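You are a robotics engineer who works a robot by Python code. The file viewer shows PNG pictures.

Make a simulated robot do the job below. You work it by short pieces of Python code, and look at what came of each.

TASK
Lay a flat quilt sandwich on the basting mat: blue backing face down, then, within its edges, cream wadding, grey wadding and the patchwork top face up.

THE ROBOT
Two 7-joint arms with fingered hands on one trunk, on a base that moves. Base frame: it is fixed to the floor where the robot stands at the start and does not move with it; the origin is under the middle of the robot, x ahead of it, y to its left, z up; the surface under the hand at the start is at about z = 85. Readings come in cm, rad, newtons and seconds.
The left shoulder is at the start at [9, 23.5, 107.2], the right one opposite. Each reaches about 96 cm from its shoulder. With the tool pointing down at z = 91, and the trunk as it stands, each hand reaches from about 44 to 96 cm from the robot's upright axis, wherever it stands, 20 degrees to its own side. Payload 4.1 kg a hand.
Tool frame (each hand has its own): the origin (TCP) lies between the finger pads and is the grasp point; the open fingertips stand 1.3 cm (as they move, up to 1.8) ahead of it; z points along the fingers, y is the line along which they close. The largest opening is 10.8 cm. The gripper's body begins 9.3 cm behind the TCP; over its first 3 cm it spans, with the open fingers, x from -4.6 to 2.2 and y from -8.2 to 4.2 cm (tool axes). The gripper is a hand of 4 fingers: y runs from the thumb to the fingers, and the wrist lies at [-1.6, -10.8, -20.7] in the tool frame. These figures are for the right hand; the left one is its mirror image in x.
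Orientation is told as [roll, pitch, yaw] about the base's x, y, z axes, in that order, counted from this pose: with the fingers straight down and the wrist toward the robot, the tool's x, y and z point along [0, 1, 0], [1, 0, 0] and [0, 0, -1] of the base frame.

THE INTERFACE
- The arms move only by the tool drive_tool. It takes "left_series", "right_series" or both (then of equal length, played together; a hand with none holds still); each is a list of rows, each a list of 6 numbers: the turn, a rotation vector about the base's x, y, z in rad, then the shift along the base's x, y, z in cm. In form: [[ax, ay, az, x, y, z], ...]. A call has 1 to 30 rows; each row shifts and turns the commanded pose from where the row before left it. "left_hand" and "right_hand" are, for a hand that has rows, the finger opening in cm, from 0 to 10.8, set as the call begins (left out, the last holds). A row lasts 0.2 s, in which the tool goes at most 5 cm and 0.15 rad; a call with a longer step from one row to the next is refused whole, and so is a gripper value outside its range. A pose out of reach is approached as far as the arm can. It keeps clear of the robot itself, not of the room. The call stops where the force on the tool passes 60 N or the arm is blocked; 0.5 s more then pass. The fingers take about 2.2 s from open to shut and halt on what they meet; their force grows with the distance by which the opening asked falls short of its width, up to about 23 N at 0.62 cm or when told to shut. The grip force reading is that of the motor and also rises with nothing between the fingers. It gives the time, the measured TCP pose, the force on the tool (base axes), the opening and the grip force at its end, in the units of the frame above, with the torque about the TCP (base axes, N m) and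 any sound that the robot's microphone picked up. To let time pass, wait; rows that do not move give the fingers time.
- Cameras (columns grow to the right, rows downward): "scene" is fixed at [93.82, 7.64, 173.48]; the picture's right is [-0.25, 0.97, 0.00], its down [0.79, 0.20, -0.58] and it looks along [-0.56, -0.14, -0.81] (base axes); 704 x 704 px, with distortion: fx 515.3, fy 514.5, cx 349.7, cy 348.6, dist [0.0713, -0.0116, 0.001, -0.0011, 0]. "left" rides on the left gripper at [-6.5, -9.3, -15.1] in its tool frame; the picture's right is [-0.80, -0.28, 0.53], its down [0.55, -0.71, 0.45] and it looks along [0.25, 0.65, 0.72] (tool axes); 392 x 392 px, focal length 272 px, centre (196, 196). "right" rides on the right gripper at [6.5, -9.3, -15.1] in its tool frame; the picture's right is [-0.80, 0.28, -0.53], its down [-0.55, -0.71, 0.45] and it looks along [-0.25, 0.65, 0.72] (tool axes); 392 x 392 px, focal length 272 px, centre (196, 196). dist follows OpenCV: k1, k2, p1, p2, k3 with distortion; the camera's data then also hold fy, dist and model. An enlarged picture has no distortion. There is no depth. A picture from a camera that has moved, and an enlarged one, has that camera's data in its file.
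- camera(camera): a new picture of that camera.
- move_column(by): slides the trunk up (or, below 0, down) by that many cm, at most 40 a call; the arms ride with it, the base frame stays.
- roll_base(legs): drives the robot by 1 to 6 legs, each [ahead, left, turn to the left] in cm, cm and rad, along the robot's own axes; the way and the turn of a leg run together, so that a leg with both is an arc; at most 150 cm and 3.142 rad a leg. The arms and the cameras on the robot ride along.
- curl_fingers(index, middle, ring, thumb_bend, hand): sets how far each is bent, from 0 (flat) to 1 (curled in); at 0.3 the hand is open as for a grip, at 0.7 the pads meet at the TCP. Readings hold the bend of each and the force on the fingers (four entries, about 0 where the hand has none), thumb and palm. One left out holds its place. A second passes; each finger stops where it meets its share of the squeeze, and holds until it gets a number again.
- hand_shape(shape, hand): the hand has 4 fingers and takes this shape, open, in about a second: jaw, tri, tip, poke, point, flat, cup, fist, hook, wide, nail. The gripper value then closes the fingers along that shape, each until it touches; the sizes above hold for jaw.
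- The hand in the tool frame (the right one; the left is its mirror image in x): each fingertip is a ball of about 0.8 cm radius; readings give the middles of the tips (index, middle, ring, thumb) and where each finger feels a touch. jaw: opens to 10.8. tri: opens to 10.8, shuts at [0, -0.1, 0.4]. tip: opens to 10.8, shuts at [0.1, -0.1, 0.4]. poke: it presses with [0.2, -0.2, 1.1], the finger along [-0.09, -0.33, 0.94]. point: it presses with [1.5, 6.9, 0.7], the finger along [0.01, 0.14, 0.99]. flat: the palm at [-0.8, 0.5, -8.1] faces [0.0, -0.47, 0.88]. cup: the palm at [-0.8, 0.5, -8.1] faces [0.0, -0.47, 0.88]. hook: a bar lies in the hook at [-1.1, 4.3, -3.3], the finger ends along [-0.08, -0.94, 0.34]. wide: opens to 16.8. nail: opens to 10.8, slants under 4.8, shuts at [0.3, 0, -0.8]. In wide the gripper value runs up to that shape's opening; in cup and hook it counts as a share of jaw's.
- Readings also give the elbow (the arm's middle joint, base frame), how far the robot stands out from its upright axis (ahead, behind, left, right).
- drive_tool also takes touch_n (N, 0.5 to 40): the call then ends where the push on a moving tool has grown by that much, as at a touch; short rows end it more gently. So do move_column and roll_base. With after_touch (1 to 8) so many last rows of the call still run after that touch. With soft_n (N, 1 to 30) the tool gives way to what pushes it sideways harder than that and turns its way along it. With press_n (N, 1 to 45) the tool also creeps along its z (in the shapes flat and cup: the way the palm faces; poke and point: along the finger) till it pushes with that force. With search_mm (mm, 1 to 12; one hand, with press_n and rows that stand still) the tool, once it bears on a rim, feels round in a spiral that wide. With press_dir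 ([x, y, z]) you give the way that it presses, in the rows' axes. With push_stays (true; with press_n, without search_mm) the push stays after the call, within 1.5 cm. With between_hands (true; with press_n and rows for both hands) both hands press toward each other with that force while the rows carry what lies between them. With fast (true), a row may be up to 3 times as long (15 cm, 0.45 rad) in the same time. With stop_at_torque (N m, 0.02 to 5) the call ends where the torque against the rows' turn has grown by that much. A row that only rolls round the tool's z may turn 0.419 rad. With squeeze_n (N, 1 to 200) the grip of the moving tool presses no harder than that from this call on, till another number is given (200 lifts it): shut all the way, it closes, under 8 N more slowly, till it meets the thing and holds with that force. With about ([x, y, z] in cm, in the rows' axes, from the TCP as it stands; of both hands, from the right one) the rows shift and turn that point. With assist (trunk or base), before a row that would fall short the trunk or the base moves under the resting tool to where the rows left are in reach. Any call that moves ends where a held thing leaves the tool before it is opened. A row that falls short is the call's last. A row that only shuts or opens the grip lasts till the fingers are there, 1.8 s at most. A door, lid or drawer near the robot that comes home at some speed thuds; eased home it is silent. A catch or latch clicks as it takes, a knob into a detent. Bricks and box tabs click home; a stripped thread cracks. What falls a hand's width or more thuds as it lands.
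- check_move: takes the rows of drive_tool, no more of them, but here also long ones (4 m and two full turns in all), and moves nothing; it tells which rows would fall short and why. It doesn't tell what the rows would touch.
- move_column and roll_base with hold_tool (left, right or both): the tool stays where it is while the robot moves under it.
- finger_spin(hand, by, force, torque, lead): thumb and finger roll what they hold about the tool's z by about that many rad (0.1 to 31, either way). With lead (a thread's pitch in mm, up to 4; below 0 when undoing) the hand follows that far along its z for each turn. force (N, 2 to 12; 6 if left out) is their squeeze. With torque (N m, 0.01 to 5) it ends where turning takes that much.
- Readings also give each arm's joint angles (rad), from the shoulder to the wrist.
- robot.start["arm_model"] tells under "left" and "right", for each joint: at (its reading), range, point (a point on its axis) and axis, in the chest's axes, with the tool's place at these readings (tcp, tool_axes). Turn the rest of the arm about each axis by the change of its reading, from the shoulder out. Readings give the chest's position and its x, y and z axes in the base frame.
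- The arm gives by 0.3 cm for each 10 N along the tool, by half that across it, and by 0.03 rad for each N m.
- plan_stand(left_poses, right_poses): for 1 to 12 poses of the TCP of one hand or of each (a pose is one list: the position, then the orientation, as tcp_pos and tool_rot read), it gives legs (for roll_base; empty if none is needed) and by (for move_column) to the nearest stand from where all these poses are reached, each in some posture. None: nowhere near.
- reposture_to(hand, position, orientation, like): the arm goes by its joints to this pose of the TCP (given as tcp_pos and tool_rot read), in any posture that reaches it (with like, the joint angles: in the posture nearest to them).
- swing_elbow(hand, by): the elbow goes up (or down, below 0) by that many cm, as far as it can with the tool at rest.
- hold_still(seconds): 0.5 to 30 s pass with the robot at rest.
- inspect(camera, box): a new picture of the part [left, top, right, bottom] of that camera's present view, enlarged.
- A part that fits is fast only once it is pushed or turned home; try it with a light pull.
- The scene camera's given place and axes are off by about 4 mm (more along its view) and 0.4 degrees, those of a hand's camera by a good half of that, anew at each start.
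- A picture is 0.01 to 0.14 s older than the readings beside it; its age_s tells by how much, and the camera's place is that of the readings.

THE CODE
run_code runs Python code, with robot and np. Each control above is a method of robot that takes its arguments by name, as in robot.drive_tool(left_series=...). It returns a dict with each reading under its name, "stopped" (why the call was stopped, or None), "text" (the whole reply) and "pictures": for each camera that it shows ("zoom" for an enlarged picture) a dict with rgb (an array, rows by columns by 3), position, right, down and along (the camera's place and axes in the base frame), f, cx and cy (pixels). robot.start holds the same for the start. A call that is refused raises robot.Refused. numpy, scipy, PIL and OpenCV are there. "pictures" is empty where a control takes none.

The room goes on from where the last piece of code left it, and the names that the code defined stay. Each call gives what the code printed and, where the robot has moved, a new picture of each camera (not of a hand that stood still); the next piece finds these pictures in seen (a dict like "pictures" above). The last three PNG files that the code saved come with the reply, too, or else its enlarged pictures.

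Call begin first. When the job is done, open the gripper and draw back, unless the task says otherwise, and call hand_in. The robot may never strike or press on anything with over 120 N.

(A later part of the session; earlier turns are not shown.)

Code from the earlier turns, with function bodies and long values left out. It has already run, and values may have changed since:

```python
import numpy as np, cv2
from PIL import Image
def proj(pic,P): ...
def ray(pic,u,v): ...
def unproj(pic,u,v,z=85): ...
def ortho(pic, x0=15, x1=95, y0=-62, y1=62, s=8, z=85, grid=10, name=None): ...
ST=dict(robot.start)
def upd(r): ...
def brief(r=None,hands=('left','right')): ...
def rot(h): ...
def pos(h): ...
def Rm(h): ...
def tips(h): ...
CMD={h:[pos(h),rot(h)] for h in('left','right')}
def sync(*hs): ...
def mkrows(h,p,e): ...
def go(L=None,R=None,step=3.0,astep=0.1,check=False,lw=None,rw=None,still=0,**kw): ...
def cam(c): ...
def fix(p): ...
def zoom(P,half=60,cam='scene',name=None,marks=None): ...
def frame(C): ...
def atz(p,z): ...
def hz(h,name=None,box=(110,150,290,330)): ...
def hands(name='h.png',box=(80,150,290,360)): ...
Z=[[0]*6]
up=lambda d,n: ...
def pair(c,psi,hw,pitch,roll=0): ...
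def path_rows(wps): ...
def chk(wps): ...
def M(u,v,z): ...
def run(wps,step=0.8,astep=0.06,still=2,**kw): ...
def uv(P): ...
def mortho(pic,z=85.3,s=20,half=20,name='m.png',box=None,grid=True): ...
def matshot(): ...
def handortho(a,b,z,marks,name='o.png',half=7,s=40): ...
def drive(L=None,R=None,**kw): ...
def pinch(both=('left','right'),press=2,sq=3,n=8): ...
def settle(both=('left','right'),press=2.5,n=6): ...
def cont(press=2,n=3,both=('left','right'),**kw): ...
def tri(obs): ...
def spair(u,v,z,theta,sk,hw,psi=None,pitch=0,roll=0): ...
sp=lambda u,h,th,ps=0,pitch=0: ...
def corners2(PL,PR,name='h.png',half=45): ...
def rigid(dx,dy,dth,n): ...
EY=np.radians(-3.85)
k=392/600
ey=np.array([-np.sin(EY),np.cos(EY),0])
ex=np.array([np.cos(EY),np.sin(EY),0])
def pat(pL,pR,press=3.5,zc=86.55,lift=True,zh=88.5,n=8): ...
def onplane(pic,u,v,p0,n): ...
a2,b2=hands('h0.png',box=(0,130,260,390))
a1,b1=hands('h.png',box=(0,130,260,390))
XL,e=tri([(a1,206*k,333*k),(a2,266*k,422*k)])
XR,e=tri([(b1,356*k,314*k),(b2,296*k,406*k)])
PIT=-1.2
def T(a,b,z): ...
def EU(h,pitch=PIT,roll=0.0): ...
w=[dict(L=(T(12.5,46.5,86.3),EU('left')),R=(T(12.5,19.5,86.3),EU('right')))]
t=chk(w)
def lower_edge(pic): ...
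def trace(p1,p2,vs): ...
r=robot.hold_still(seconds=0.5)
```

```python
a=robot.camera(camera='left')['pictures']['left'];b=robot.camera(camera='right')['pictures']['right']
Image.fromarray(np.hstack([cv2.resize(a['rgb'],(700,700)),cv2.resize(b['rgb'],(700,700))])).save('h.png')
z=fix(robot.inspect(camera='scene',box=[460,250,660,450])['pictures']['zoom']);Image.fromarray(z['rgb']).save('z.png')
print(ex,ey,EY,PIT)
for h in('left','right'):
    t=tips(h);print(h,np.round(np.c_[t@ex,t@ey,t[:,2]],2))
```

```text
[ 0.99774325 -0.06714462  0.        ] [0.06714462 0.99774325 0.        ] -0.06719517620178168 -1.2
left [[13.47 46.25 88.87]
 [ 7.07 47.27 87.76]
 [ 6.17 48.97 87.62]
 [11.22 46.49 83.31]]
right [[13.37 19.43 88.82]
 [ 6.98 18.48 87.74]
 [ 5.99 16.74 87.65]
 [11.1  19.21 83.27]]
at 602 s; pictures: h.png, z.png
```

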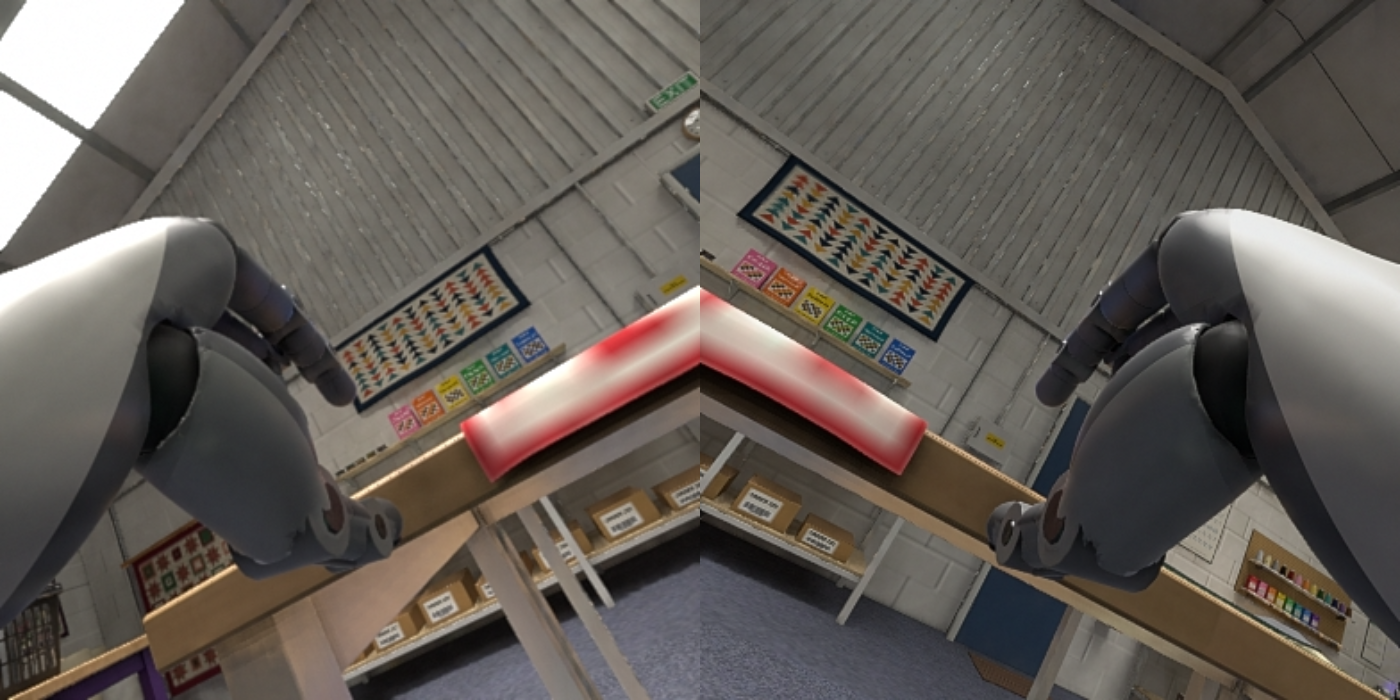

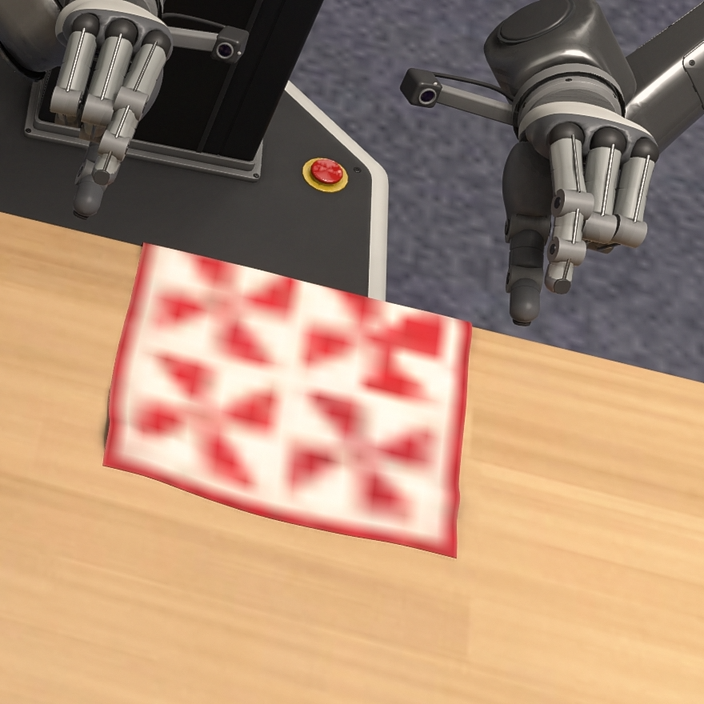

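```python
sync()
def ab(h):
    t=tips(h)[[0,3]];print(h,'index',np.round([t[0]@ex,t[0]@ey,t[0][2]],2),'thumb',np.round([t[1]@ex,t[1]@ey,t[1][2]],2),'F',ST[h+'_contact_force'],'ff',ST[h+'_finger forces'],'elbow',ST[h+'_elbow'])
r=run([dict(L=(T(11.5,46.5,86.2),EU('left')),R=(T(10.5,10,86.2),EU('right'))),dict(L=(T(11.5,28.5,84.6),EU('left')),R=(T(10.5,8,86.2),EU('right')))],step=1.5)
ab('left');ab('right')
r=run([dict(L=(T(14.8,28.5,84.6),EU('left')))],step=0.5,touch_n=3)
ab('left');print(r['stopped'])
a,b=hands()
```

```text
left index [12.9  28.51 87.13] thumb [10.65 28.8  81.58] F [-0.5, -0.5, -0.4] ff [0.0, 0.0, 0.1, 0.0, 0.0, 0.0] elbow [-26.57, 58.3, 90.89]
right index [12.09  7.9  88.65] thumb [ 9.82  7.69 83.1 ] F [0.7, -0.4, 0.1] ff [0.1, 0.0, 0.0, 0.0, 0.1, 0.0] elbow [-26.15, -18.15, 99.98]
left index [16.01 28.5  87.25] thumb [13.76 28.79 81.7 ] F [0.0, 0.5, 0.7] ff [0.0, 0.0, 0.1, 0.1, 0.1, 0.1] elbow [-23.99, 57.97, 91.15]
None
at 609 s; pictures: scene, right, left, h.png
```

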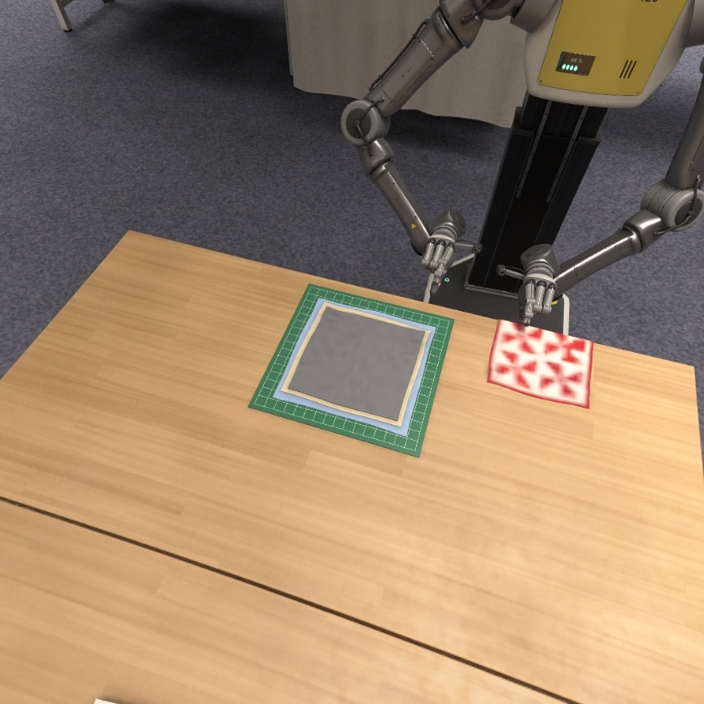

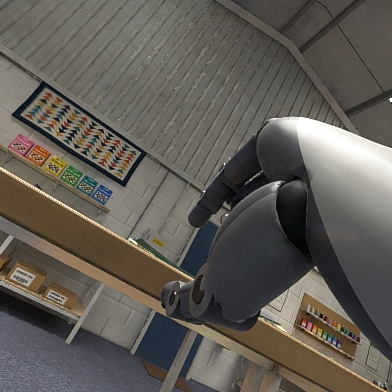

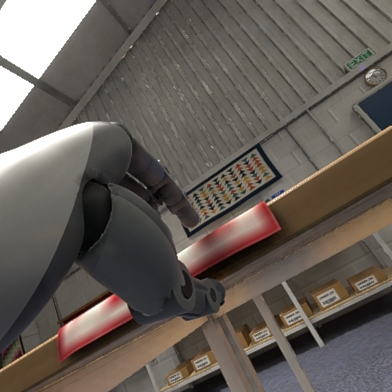

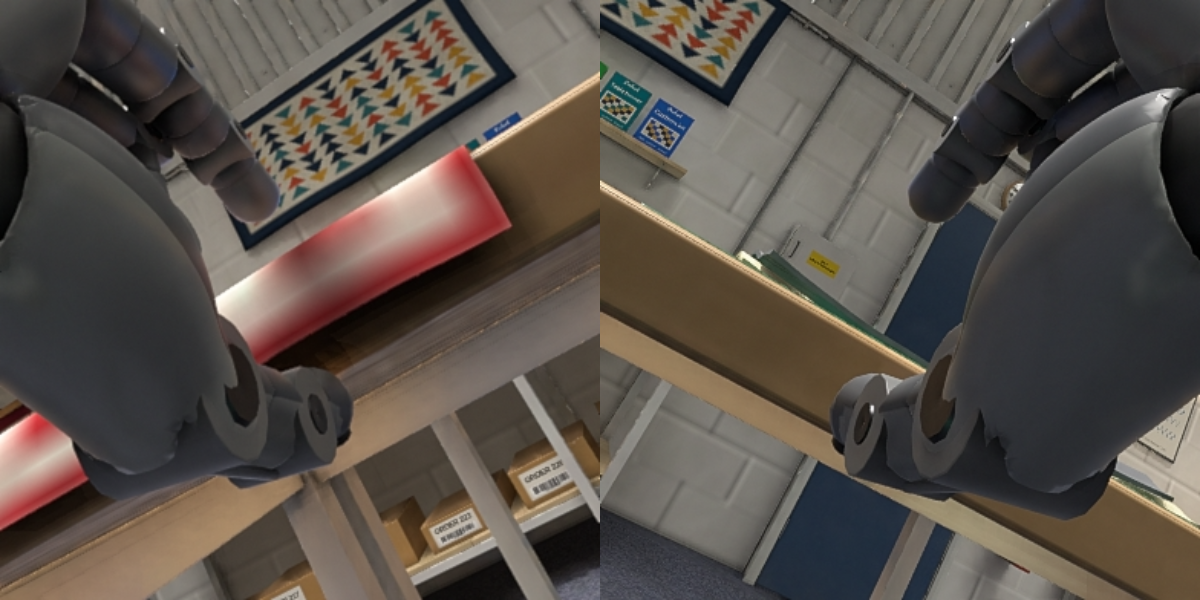

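```python
D=lambda da,db,dz,n:[np.r_[0,0,0,T(da,db,dz)/n]]*n
r=drive(D(0.35,0,0.2,3)+Z*2,None,touch_n=3);ab('left')
r=drive(D(0,0,0.9,5)+Z*2,None,touch_n=4);ab('left');print(r['stopped'])
a1=hz('left',box=(80,150,290,360))
r=drive(D(0,0,0.7,4)+Z*2,None,touch_n=4);ab('left');print(r['stopped'])
a2=hz('left',box=(80,150,290,360))
Image.fromarray(np.hstack([cv2.resize(a1['rgb'],(600,600)),cv2.resize(a2['rgb'],(600,600))])).save('h.png')
```

```text
left index [16.39 28.55 87.54] thumb [14.05 28.87 81.9 ] F [-1.3, 0.5, 0.2] ff [0.0, 0.0, 0.0, 0.1, 0.3, 0.0] elbow [-23.77, 57.44, 91.43]
left index [16.56 28.31 88.38] thumb [14.2  28.64 82.7 ] F [-1.8, -0.7, -2.7] ff [0.1, 0.1, 0.0, 0.0, 3.2, 0.1] elbow [-23.72, 57.53, 91.04]
None
left index [16.49 28.49 89.15] thumb [14.15 28.79 83.59] F [-4.8, 1.9, -1.4] ff [0.0, 0.1, 0.0, 0.0, 4.9, 0.1] elbow [-23.88, 57.72, 91.36]
None
at 613 s; pictures: scene, left, h.png
```

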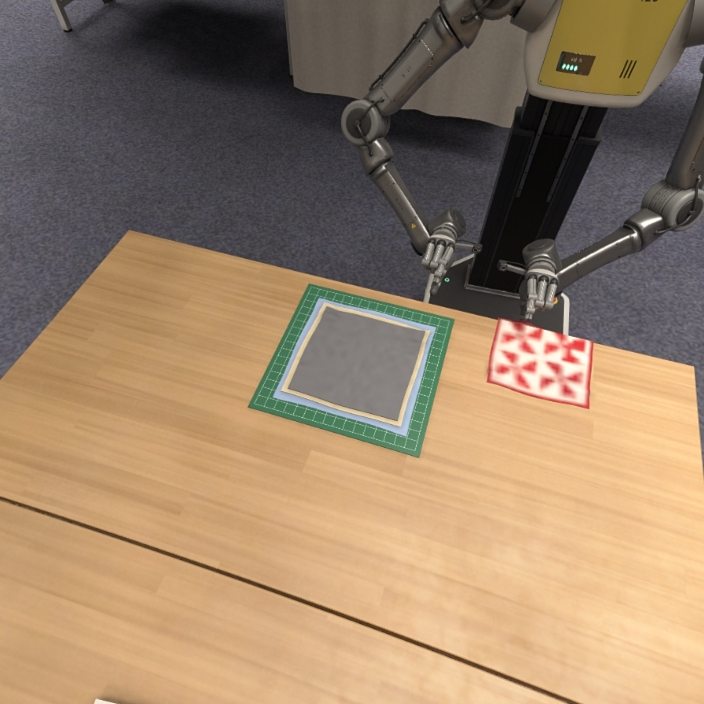

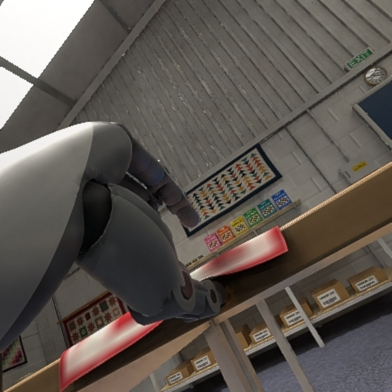

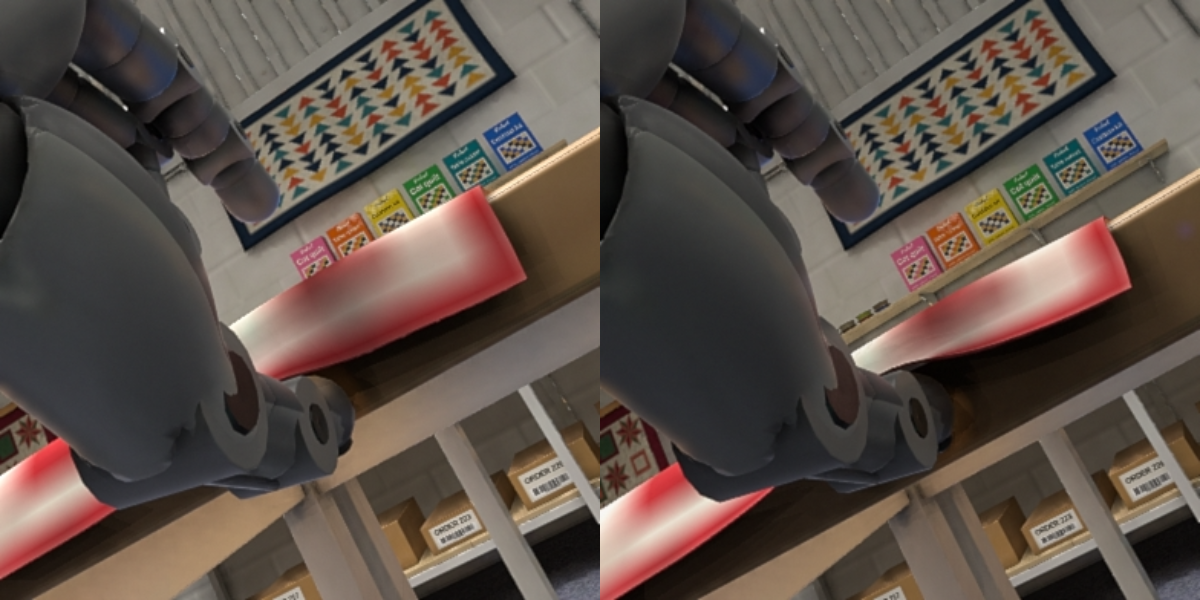

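```python
r=drive(D(-0.35,0,0.15,2)+Z*2,None);ab('left')
r=drive(D(0,4,0,8)+Z*2,None,touch_n=4);ab('left');print(r['stopped'])
a1=hz('left',box=(80,150,290,360))
z=fix(robot.inspect(camera='scene',box=[460,250,660,450])['pictures']['zoom'])
Image.fromarray(np.hstack([cv2.resize(a1['rgb'],(700,700)),cv2.resize(z['rgb'],(700,700))])).save('h.png')
```

```text
left index [16.28 28.43 89.14] thumb [13.95 28.69 83.69] F [-0.2, 1.1, 0.1] ff [0.0, 0.0, 0.0, 0.1, 0.1, 0.0] elbow [-24.48, 57.99, 91.08]
left index [16.16 32.48 89.2 ] thumb [13.83 32.74 83.75] F [0.0, 0.0, -0.3] ff [0.0, 0.0, 0.0, 0.1, 0.0, 0.0] elbow [-24.75, 61.28, 91.63]
None
at 617 s; pictures: scene, left, h.png
```

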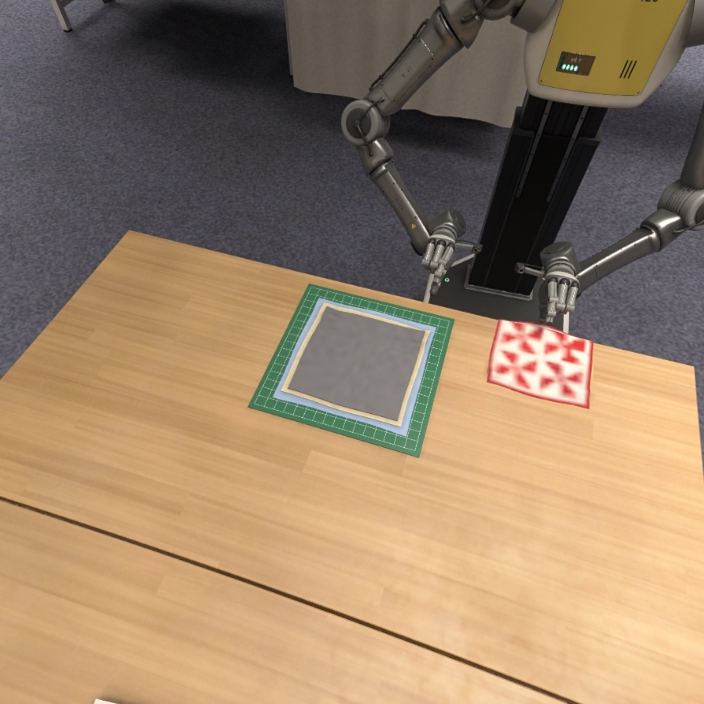

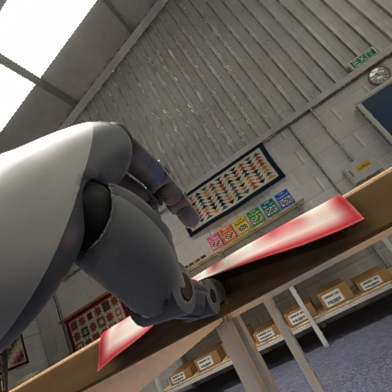

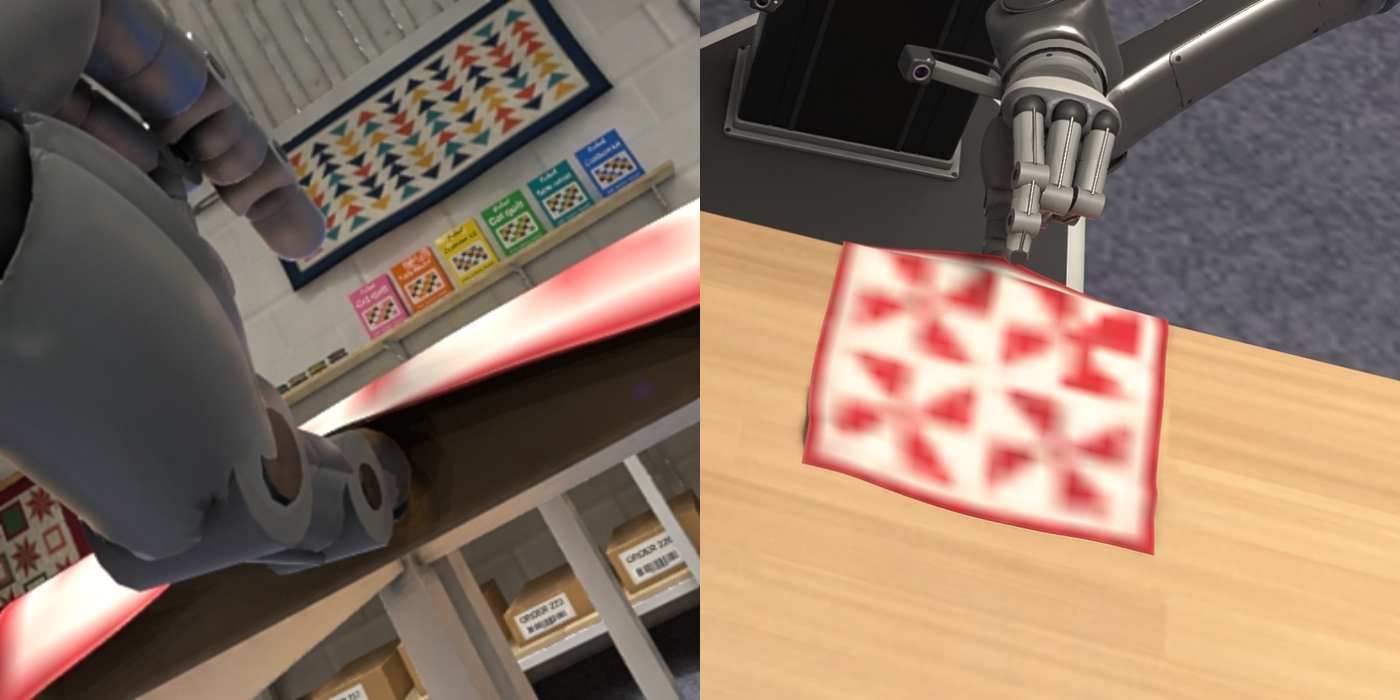

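```python
p=CMD['left'][0];print(p@ex,p@ey,p[2])
aL=p@ex;zL=p[2]
r=run([dict(L=(T(aL+0.05,40.5,zL),EU('left',roll=0.14)))],step=0.5,astep=0.02,touch_n=4);ab('left');print(r['stopped'])
r=run([dict(R=(T(11.5,25.3,84.6),EU('right',roll=0.14)))],step=1.5);ab('right')
r=run([dict(R=(T(14.9,25.3,84.6),EU('right',roll=0.14)))],step=0.5,touch_n=3);ab('right')
a,b=hands()
```

```text
14.800000000000018 32.5 86.55000000000005
left index [16.01 40.43 89.29] thumb [13.72 40.69 83.82] F [0.3, 0.3, -1.1] ff [0.1, 0.0, 0.1, 0.0, 0.0, 0.1] elbow [-24.05, 70.69, 95.15]
None
right index [13.04 25.48 87.13] thumb [10.84 25.22 81.55] F [0.6, 0.8, 0.5] ff [0.0, 0.0, 0.1, 0.1, 0.0, 0.0] elbow [-21.11, -6.65, 94.79]
right index [16.49 25.42 87.2 ] thumb [14.29 25.16 81.62] F [-0.5, 0.4, 0.2] ff [0.0, 0.1, 0.1, 0.0, 0.0, 0.0] elbow [-19.24, -6.24, 95.23]
at 626 s; pictures: scene, right, left, h.png
```

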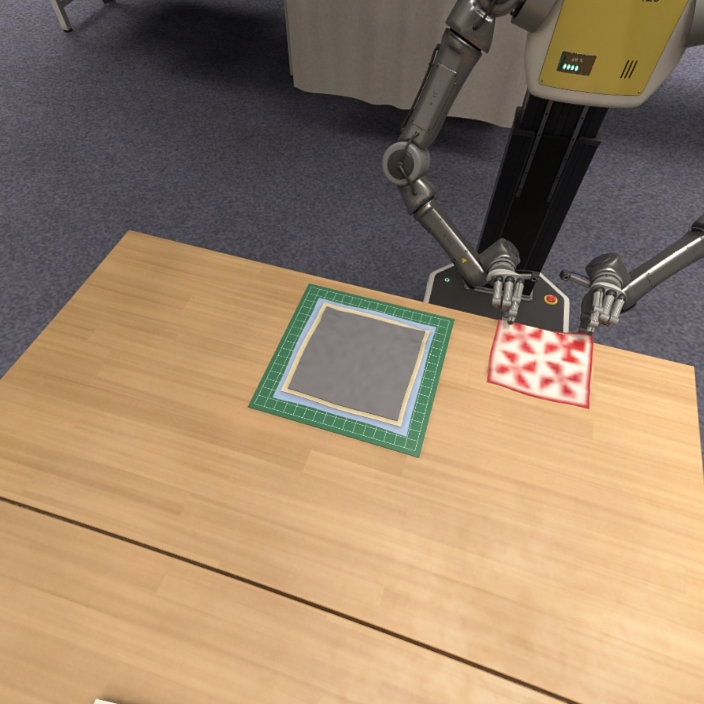

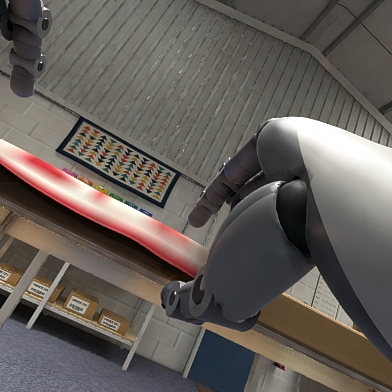

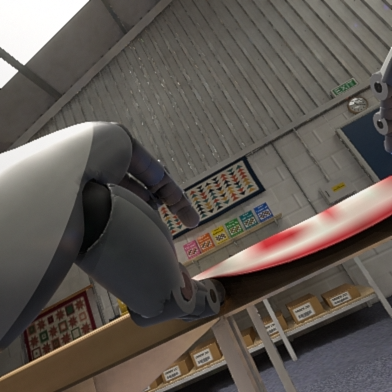

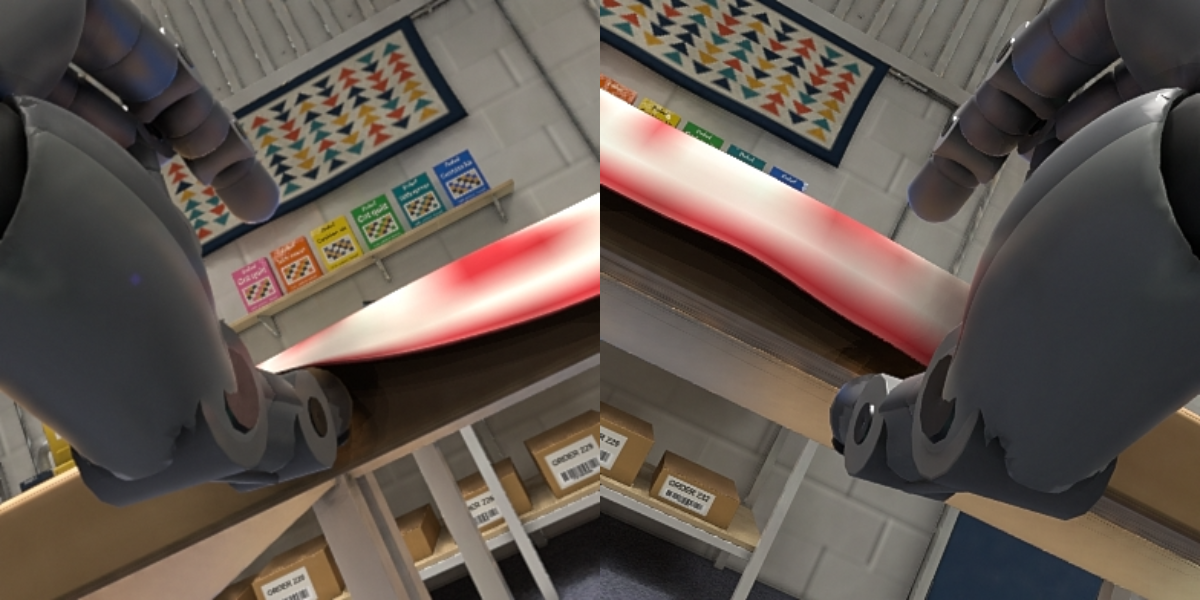

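```python
r=drive(None,D(-0.08,0,1.1,5)+Z*2,touch_n=5);ab('right');print(r['stopped'])
r=drive(None,D(0,0,1.1,5)+Z*2,touch_n=5);ab('right');print(r['stopped'])
a,b=hands()
z=fix(robot.inspect(camera='scene',box=[480,280,620,420])['pictures']['zoom']);Image.fromarray(z['rgb']).save('z.png')
```

```text
right index [16.26 25.27 88.32] thumb [14.06 25.01 82.74] F [-0.1, 0.3, -0.2] ff [0.0, 0.1, 0.0, 0.0, 0.0, 0.1] elbow [-19.42, -6.79, 95.37]
None
right index [16.49 25.26 89.35] thumb [14.28 25.   83.77] F [0.7, 0.8, -0.1] ff [0.0, 0.1, 0.1, 0.0, 0.1, 0.0] elbow [-19.42, -7.06, 95.39]
None
at 629 s; pictures: scene, right, h.png, z.png
```

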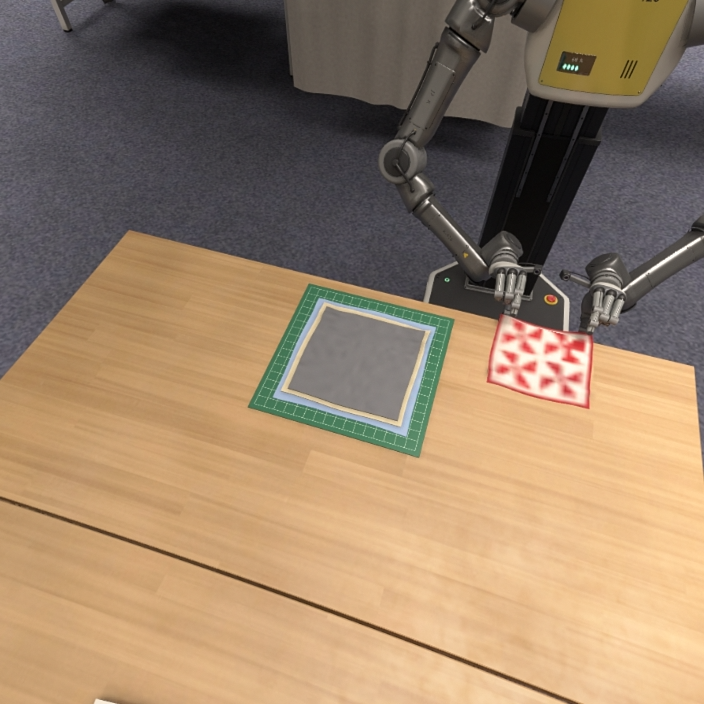

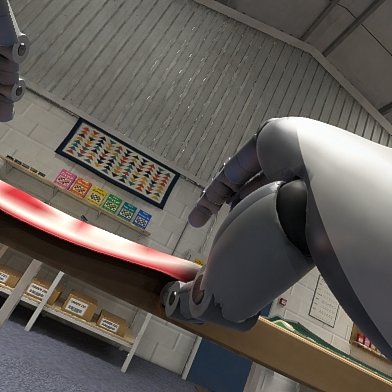

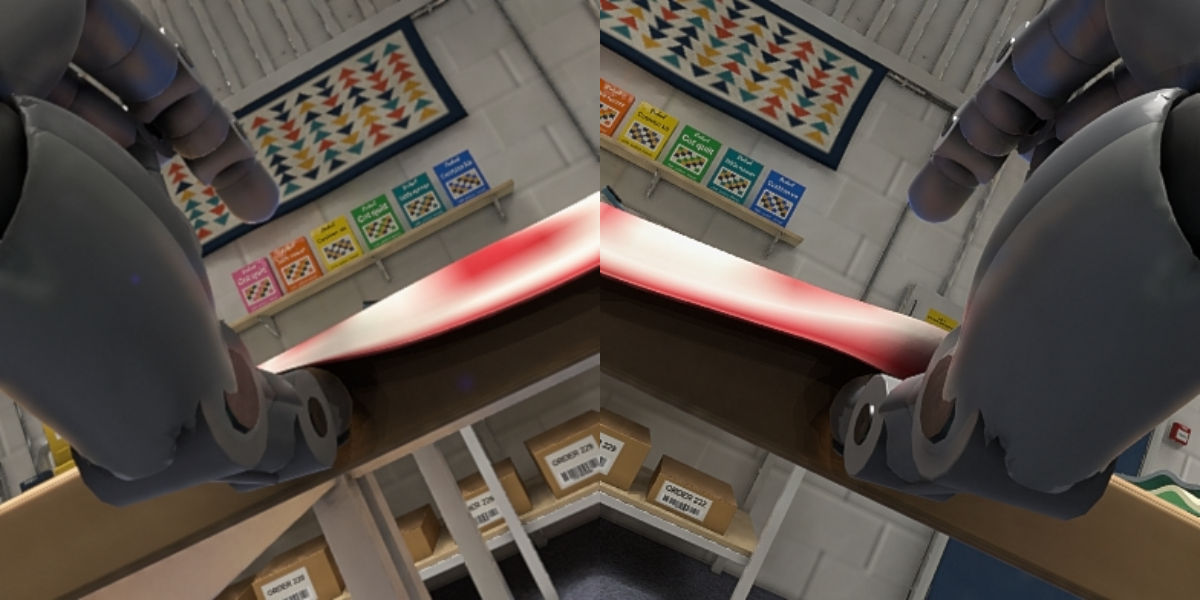

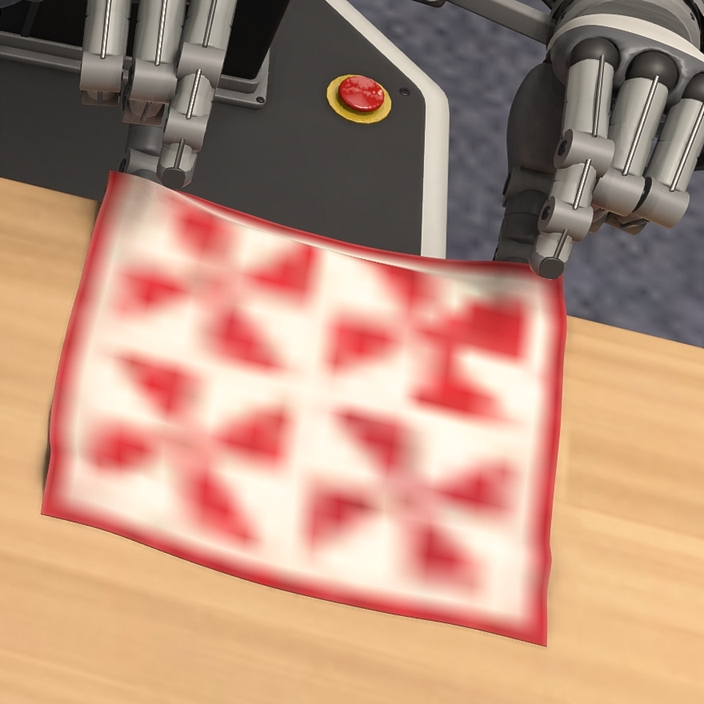

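```python
r=drive(D(0.25,0,0.5,3)+D(0.1,0,0.8,4)+Z*2,D(0,0,0.5,3)+D(0,0,0.8,4)+Z*2,touch_n=5);ab('left');ab('right');print(r['stopped'])
a,b=hands()
z=fix(robot.inspect(camera='scene',box=[480,280,620,420])['pictures']['zoom'])
im=z['rgb'].copy()
for h in('left','right'):
    q=proj(z,tips(h)[3]+np.array([0,0,0.8]));cv2.circle(im,(int(q[0]),int(q[1])),4,(0,0,255),-1)
    q=proj(z,tips(h)[0]);cv2.circle(im,(int(q[0]),int(q[1])),4,(0,255,0),-1)
Image.fromarray(im).save('z.png')
```

```text
left index [16.33 40.36 90.57] thumb [14.01 40.71 84.93] F [-2.5, 0.6, -2.3] ff [0.1, 0.0, 0.1, 0.0, 3.0, 0.0] elbow [-24.31, 70.95, 94.87]
right index [16.28 25.26 90.74] thumb [14.07 25.   85.16] F [-0.5, 0.9, 0.4] ff [0.1, 0.0, 0.0, 0.1, 0.1, 0.0] elbow [-19.4, -7.49, 95.85]
None
at 631 s; pictures: scene, right, left, h.png, z.png
```

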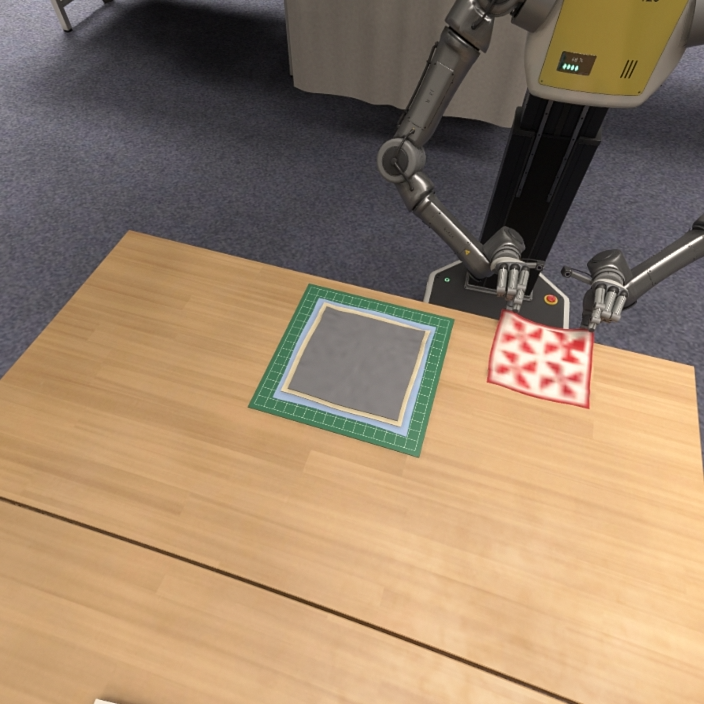

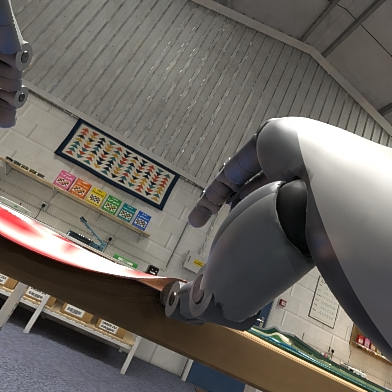

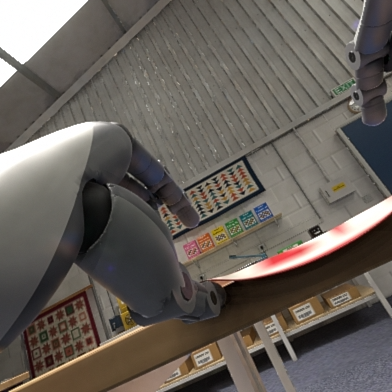

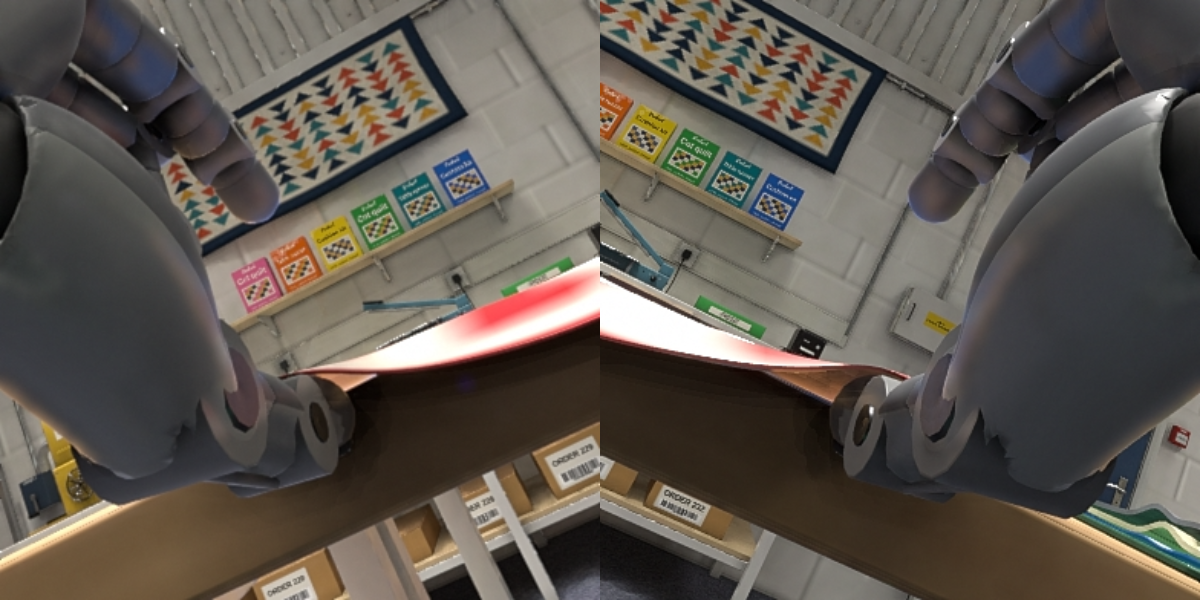

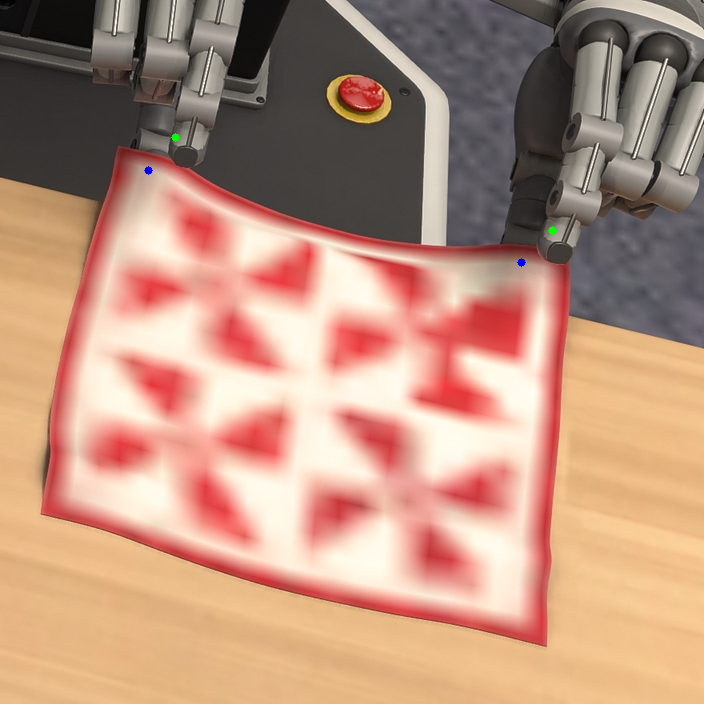

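```python
r=drive(D(-0.05,0,0.45,3)+Z*1,D(0.1,0,0.4,3)+Z*1);ab('left');ab('right')
r=drive(D(-0.1,0,-0.4,3)+Z*2,D(-0.1,0,-0.4,3)+Z*2,left_hand=3.0,right_hand=3.0,squeeze_n=3);ab('left');ab('right')
r=drive(D(-0.2,0,-0.55,3)+Z*2,D(-0.15,0,-0.55,3)+Z*2,left_hand=1.4,right_hand=1.4,squeeze_n=3);ab('left');ab('right')
a,b=hands()
z=fix(robot.inspect(camera='scene',box=[480,280,620,420])['pictures']['zoom'])
im=z['rgb'].copy()
for h in('left','right'):
    q=proj(z,tips(h)[3]+np.array([0,0,0.8]));cv2.circle(im,(int(q[0]),int(q[1])),4,(0,0,255),-1)
    q=proj(z,tips(h)[0]);cv2.circle(im,(int(q[0]),int(q[1])),4,(0,255,0),-1)
Image.fromarray(im).save('z.png')
```

```text
left index [16.32 40.42 90.98] thumb [14.04 40.71 85.36] F [-2.3, -0.1, -1.4] ff [0.1, 0.0, 0.0, 0.0, 2.7, 0.0] elbow [-24.33, 71.12, 95.08]
right index [16.38 25.5  91.16] thumb [14.1  25.22 85.37] F [-1.5, 0.6, -0.7] ff [0.0, 0.0, 0.1, 0.1, 1.2, 0.0] elbow [-19.56, -7.48, 95.7]
left index [15.58 40.34 89.79] thumb [13.95 40.69 85.42] F [-5.1, 1.3, -0.9] ff [0.0, 0.0, 0.0, 0.1, 5.4, 0.0] elbow [-24.59, 70.61, 94.88]
right index [15.78 25.45 89.89] thumb [14.26 25.18 85.56] F [-4.2, -1.1, -2.0] ff [0.0, 0.0, 0.0, 0.0, 4.6, 0.0] elbow [-19.38, -7.2, 95.51]
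left index [15.54 40.54 88.94] thumb [14.04 40.72 85.24] F [-3.9, -0.9, -0.4] ff [0.0, 0.0, 0.0, 0.0, 3.8, 0.0] elbow [-24.59, 70.61, 94.88]
right index [15.5  25.57 89.19] thumb [13.98 25.35 85.54] F [-4.8, 1.8, 0.9] ff [0.1, 0.0, 0.0, 0.0, 5.2, 0.0] elbow [-19.29, -7.38, 95.56]
at 636 s; pictures: scene, right, left, h.png, z.png
```

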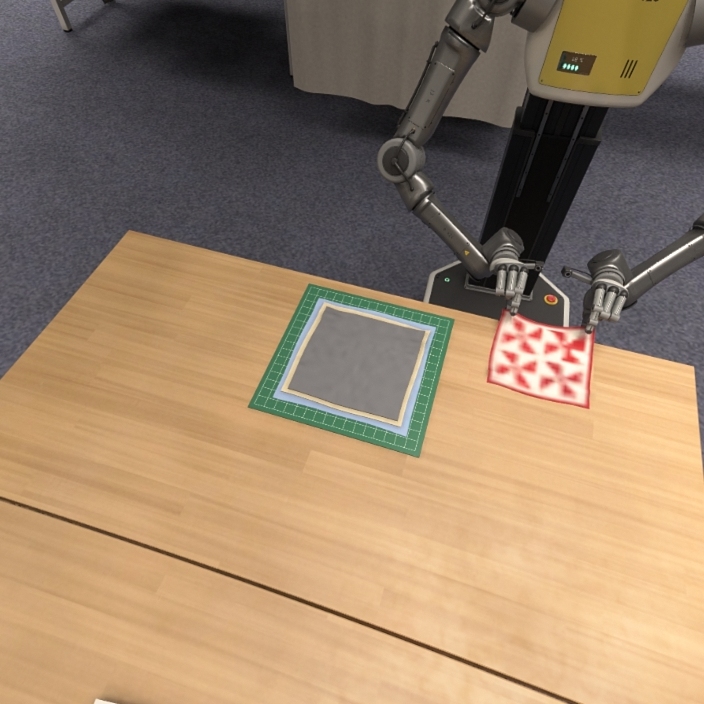

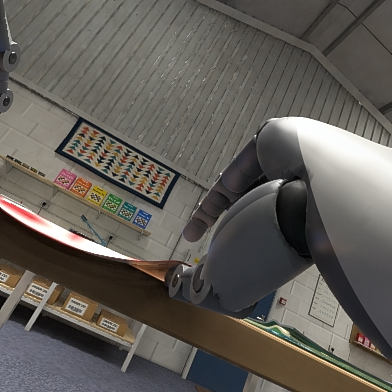

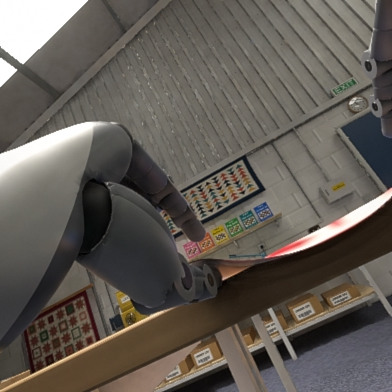

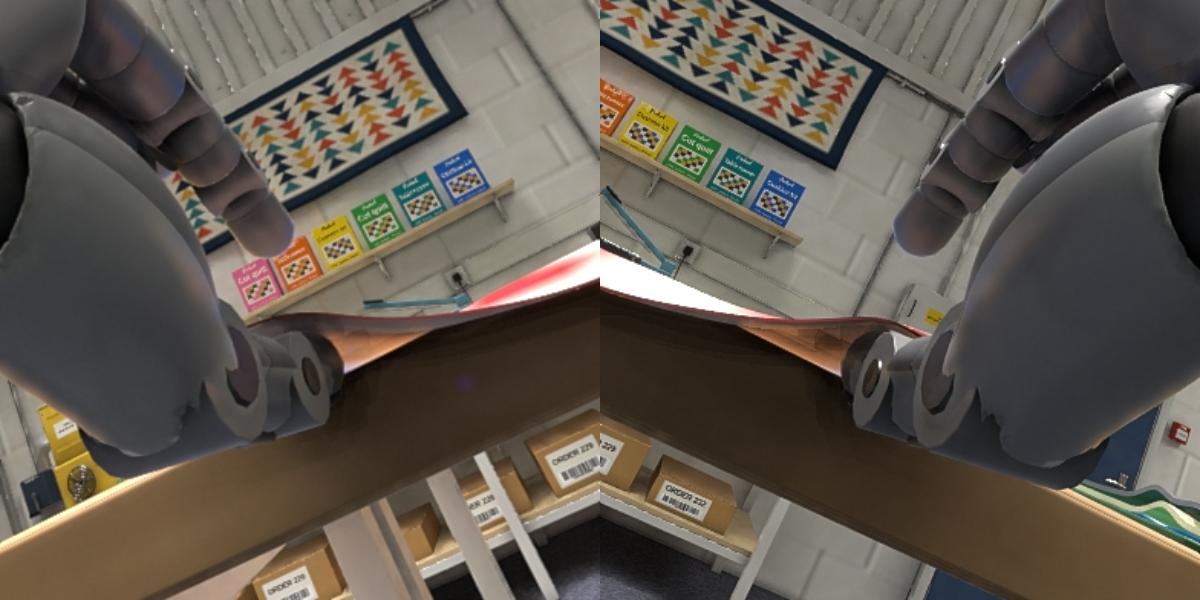

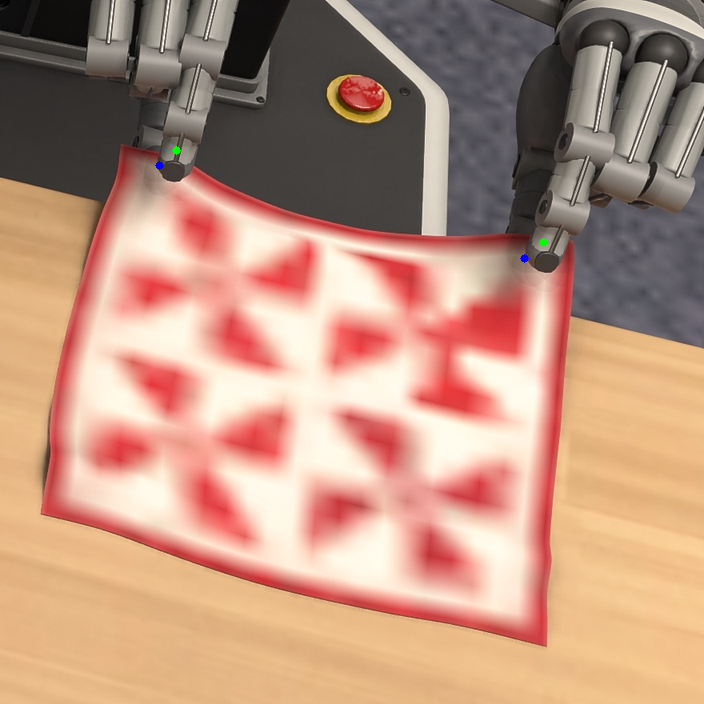

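```python
brief()
r=drive(D(-0.2,0,0.35,3)+Z*3,D(-0.2,0,0.3,3)+Z*3,left_hand=1.4,right_hand=1.4,squeeze_n=3);ab('left');ab('right');brief()
a,b=hands()
def zz(name='z.png'):
    z=fix(robot.inspect(camera='scene',box=[480,280,620,420])['pictures']['zoom'])
    im=z['rgb'].copy()
    for h in('left','right'):
        q=proj(z,tips(h)[3]+np.array([0,0,0.8]));cv2.circle(im,(int(q[0]),int(q[1])),4,(0,0,255),-1)
        q=proj(z,tips(h)[0]);cv2.circle(im,(int(q[0]),int(q[1])),4,(0,255,0),-1)
    Image.fromarray(im).save(name);return z
z=zz()
```

```text
t 635.2 stopped: None
  left [17.22 39.63 87.42] [-0.137 -1.197 -0.067] F [-3.9 -0.9 -0.4] w 2.78 g 2.8 ff [0.0, 0.0, 0.0, 0.0, 3.8, 0.0]
  right [16.22 24.38 87.59] [ 0.138 -1.203 -0.07 ] F [-4.8  1.8  0.9] w 2.91 g 2.6 ff [0.1, 0.0, 0.0, 0.0, 5.2, 0.0]
left index [15.43 40.47 89.17] thumb [14.36 40.67 86.27] F [0.4, 0.1, -0.7] ff [0.1, 0.0, 0.0, 0.0, 0.0, 0.0] elbow [-24.63, 71.07, 94.81]
right index [15.36 25.3  89.08] thumb [14.17 25.29 86.27] F [-0.8, -0.4, 0.3] ff [0.0, 0.1, 0.1, 0.0, 0.1, 0.0] elbow [-19.47, -7.58, 95.86]
t 640.7 stopped: None
  left [17.3  39.58 87.89] [-0.138 -1.201 -0.066] F [ 0.4  0.1 -0.7] w 1.64 g 0.1 ff [0.1, 0.0, 0.0, 0.0, 0.0, 0.0]
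  right [16.13 24.16 87.85] [ 0.14  -1.203 -0.068] F [-0.8 -0.4  0.3] w 1.45 g 0.1 ff [0.0, 0.1, 0.1, 0.0, 0.1, 0.0]
at 641 s; pictures: scene, right, left, h.png, z.png
```

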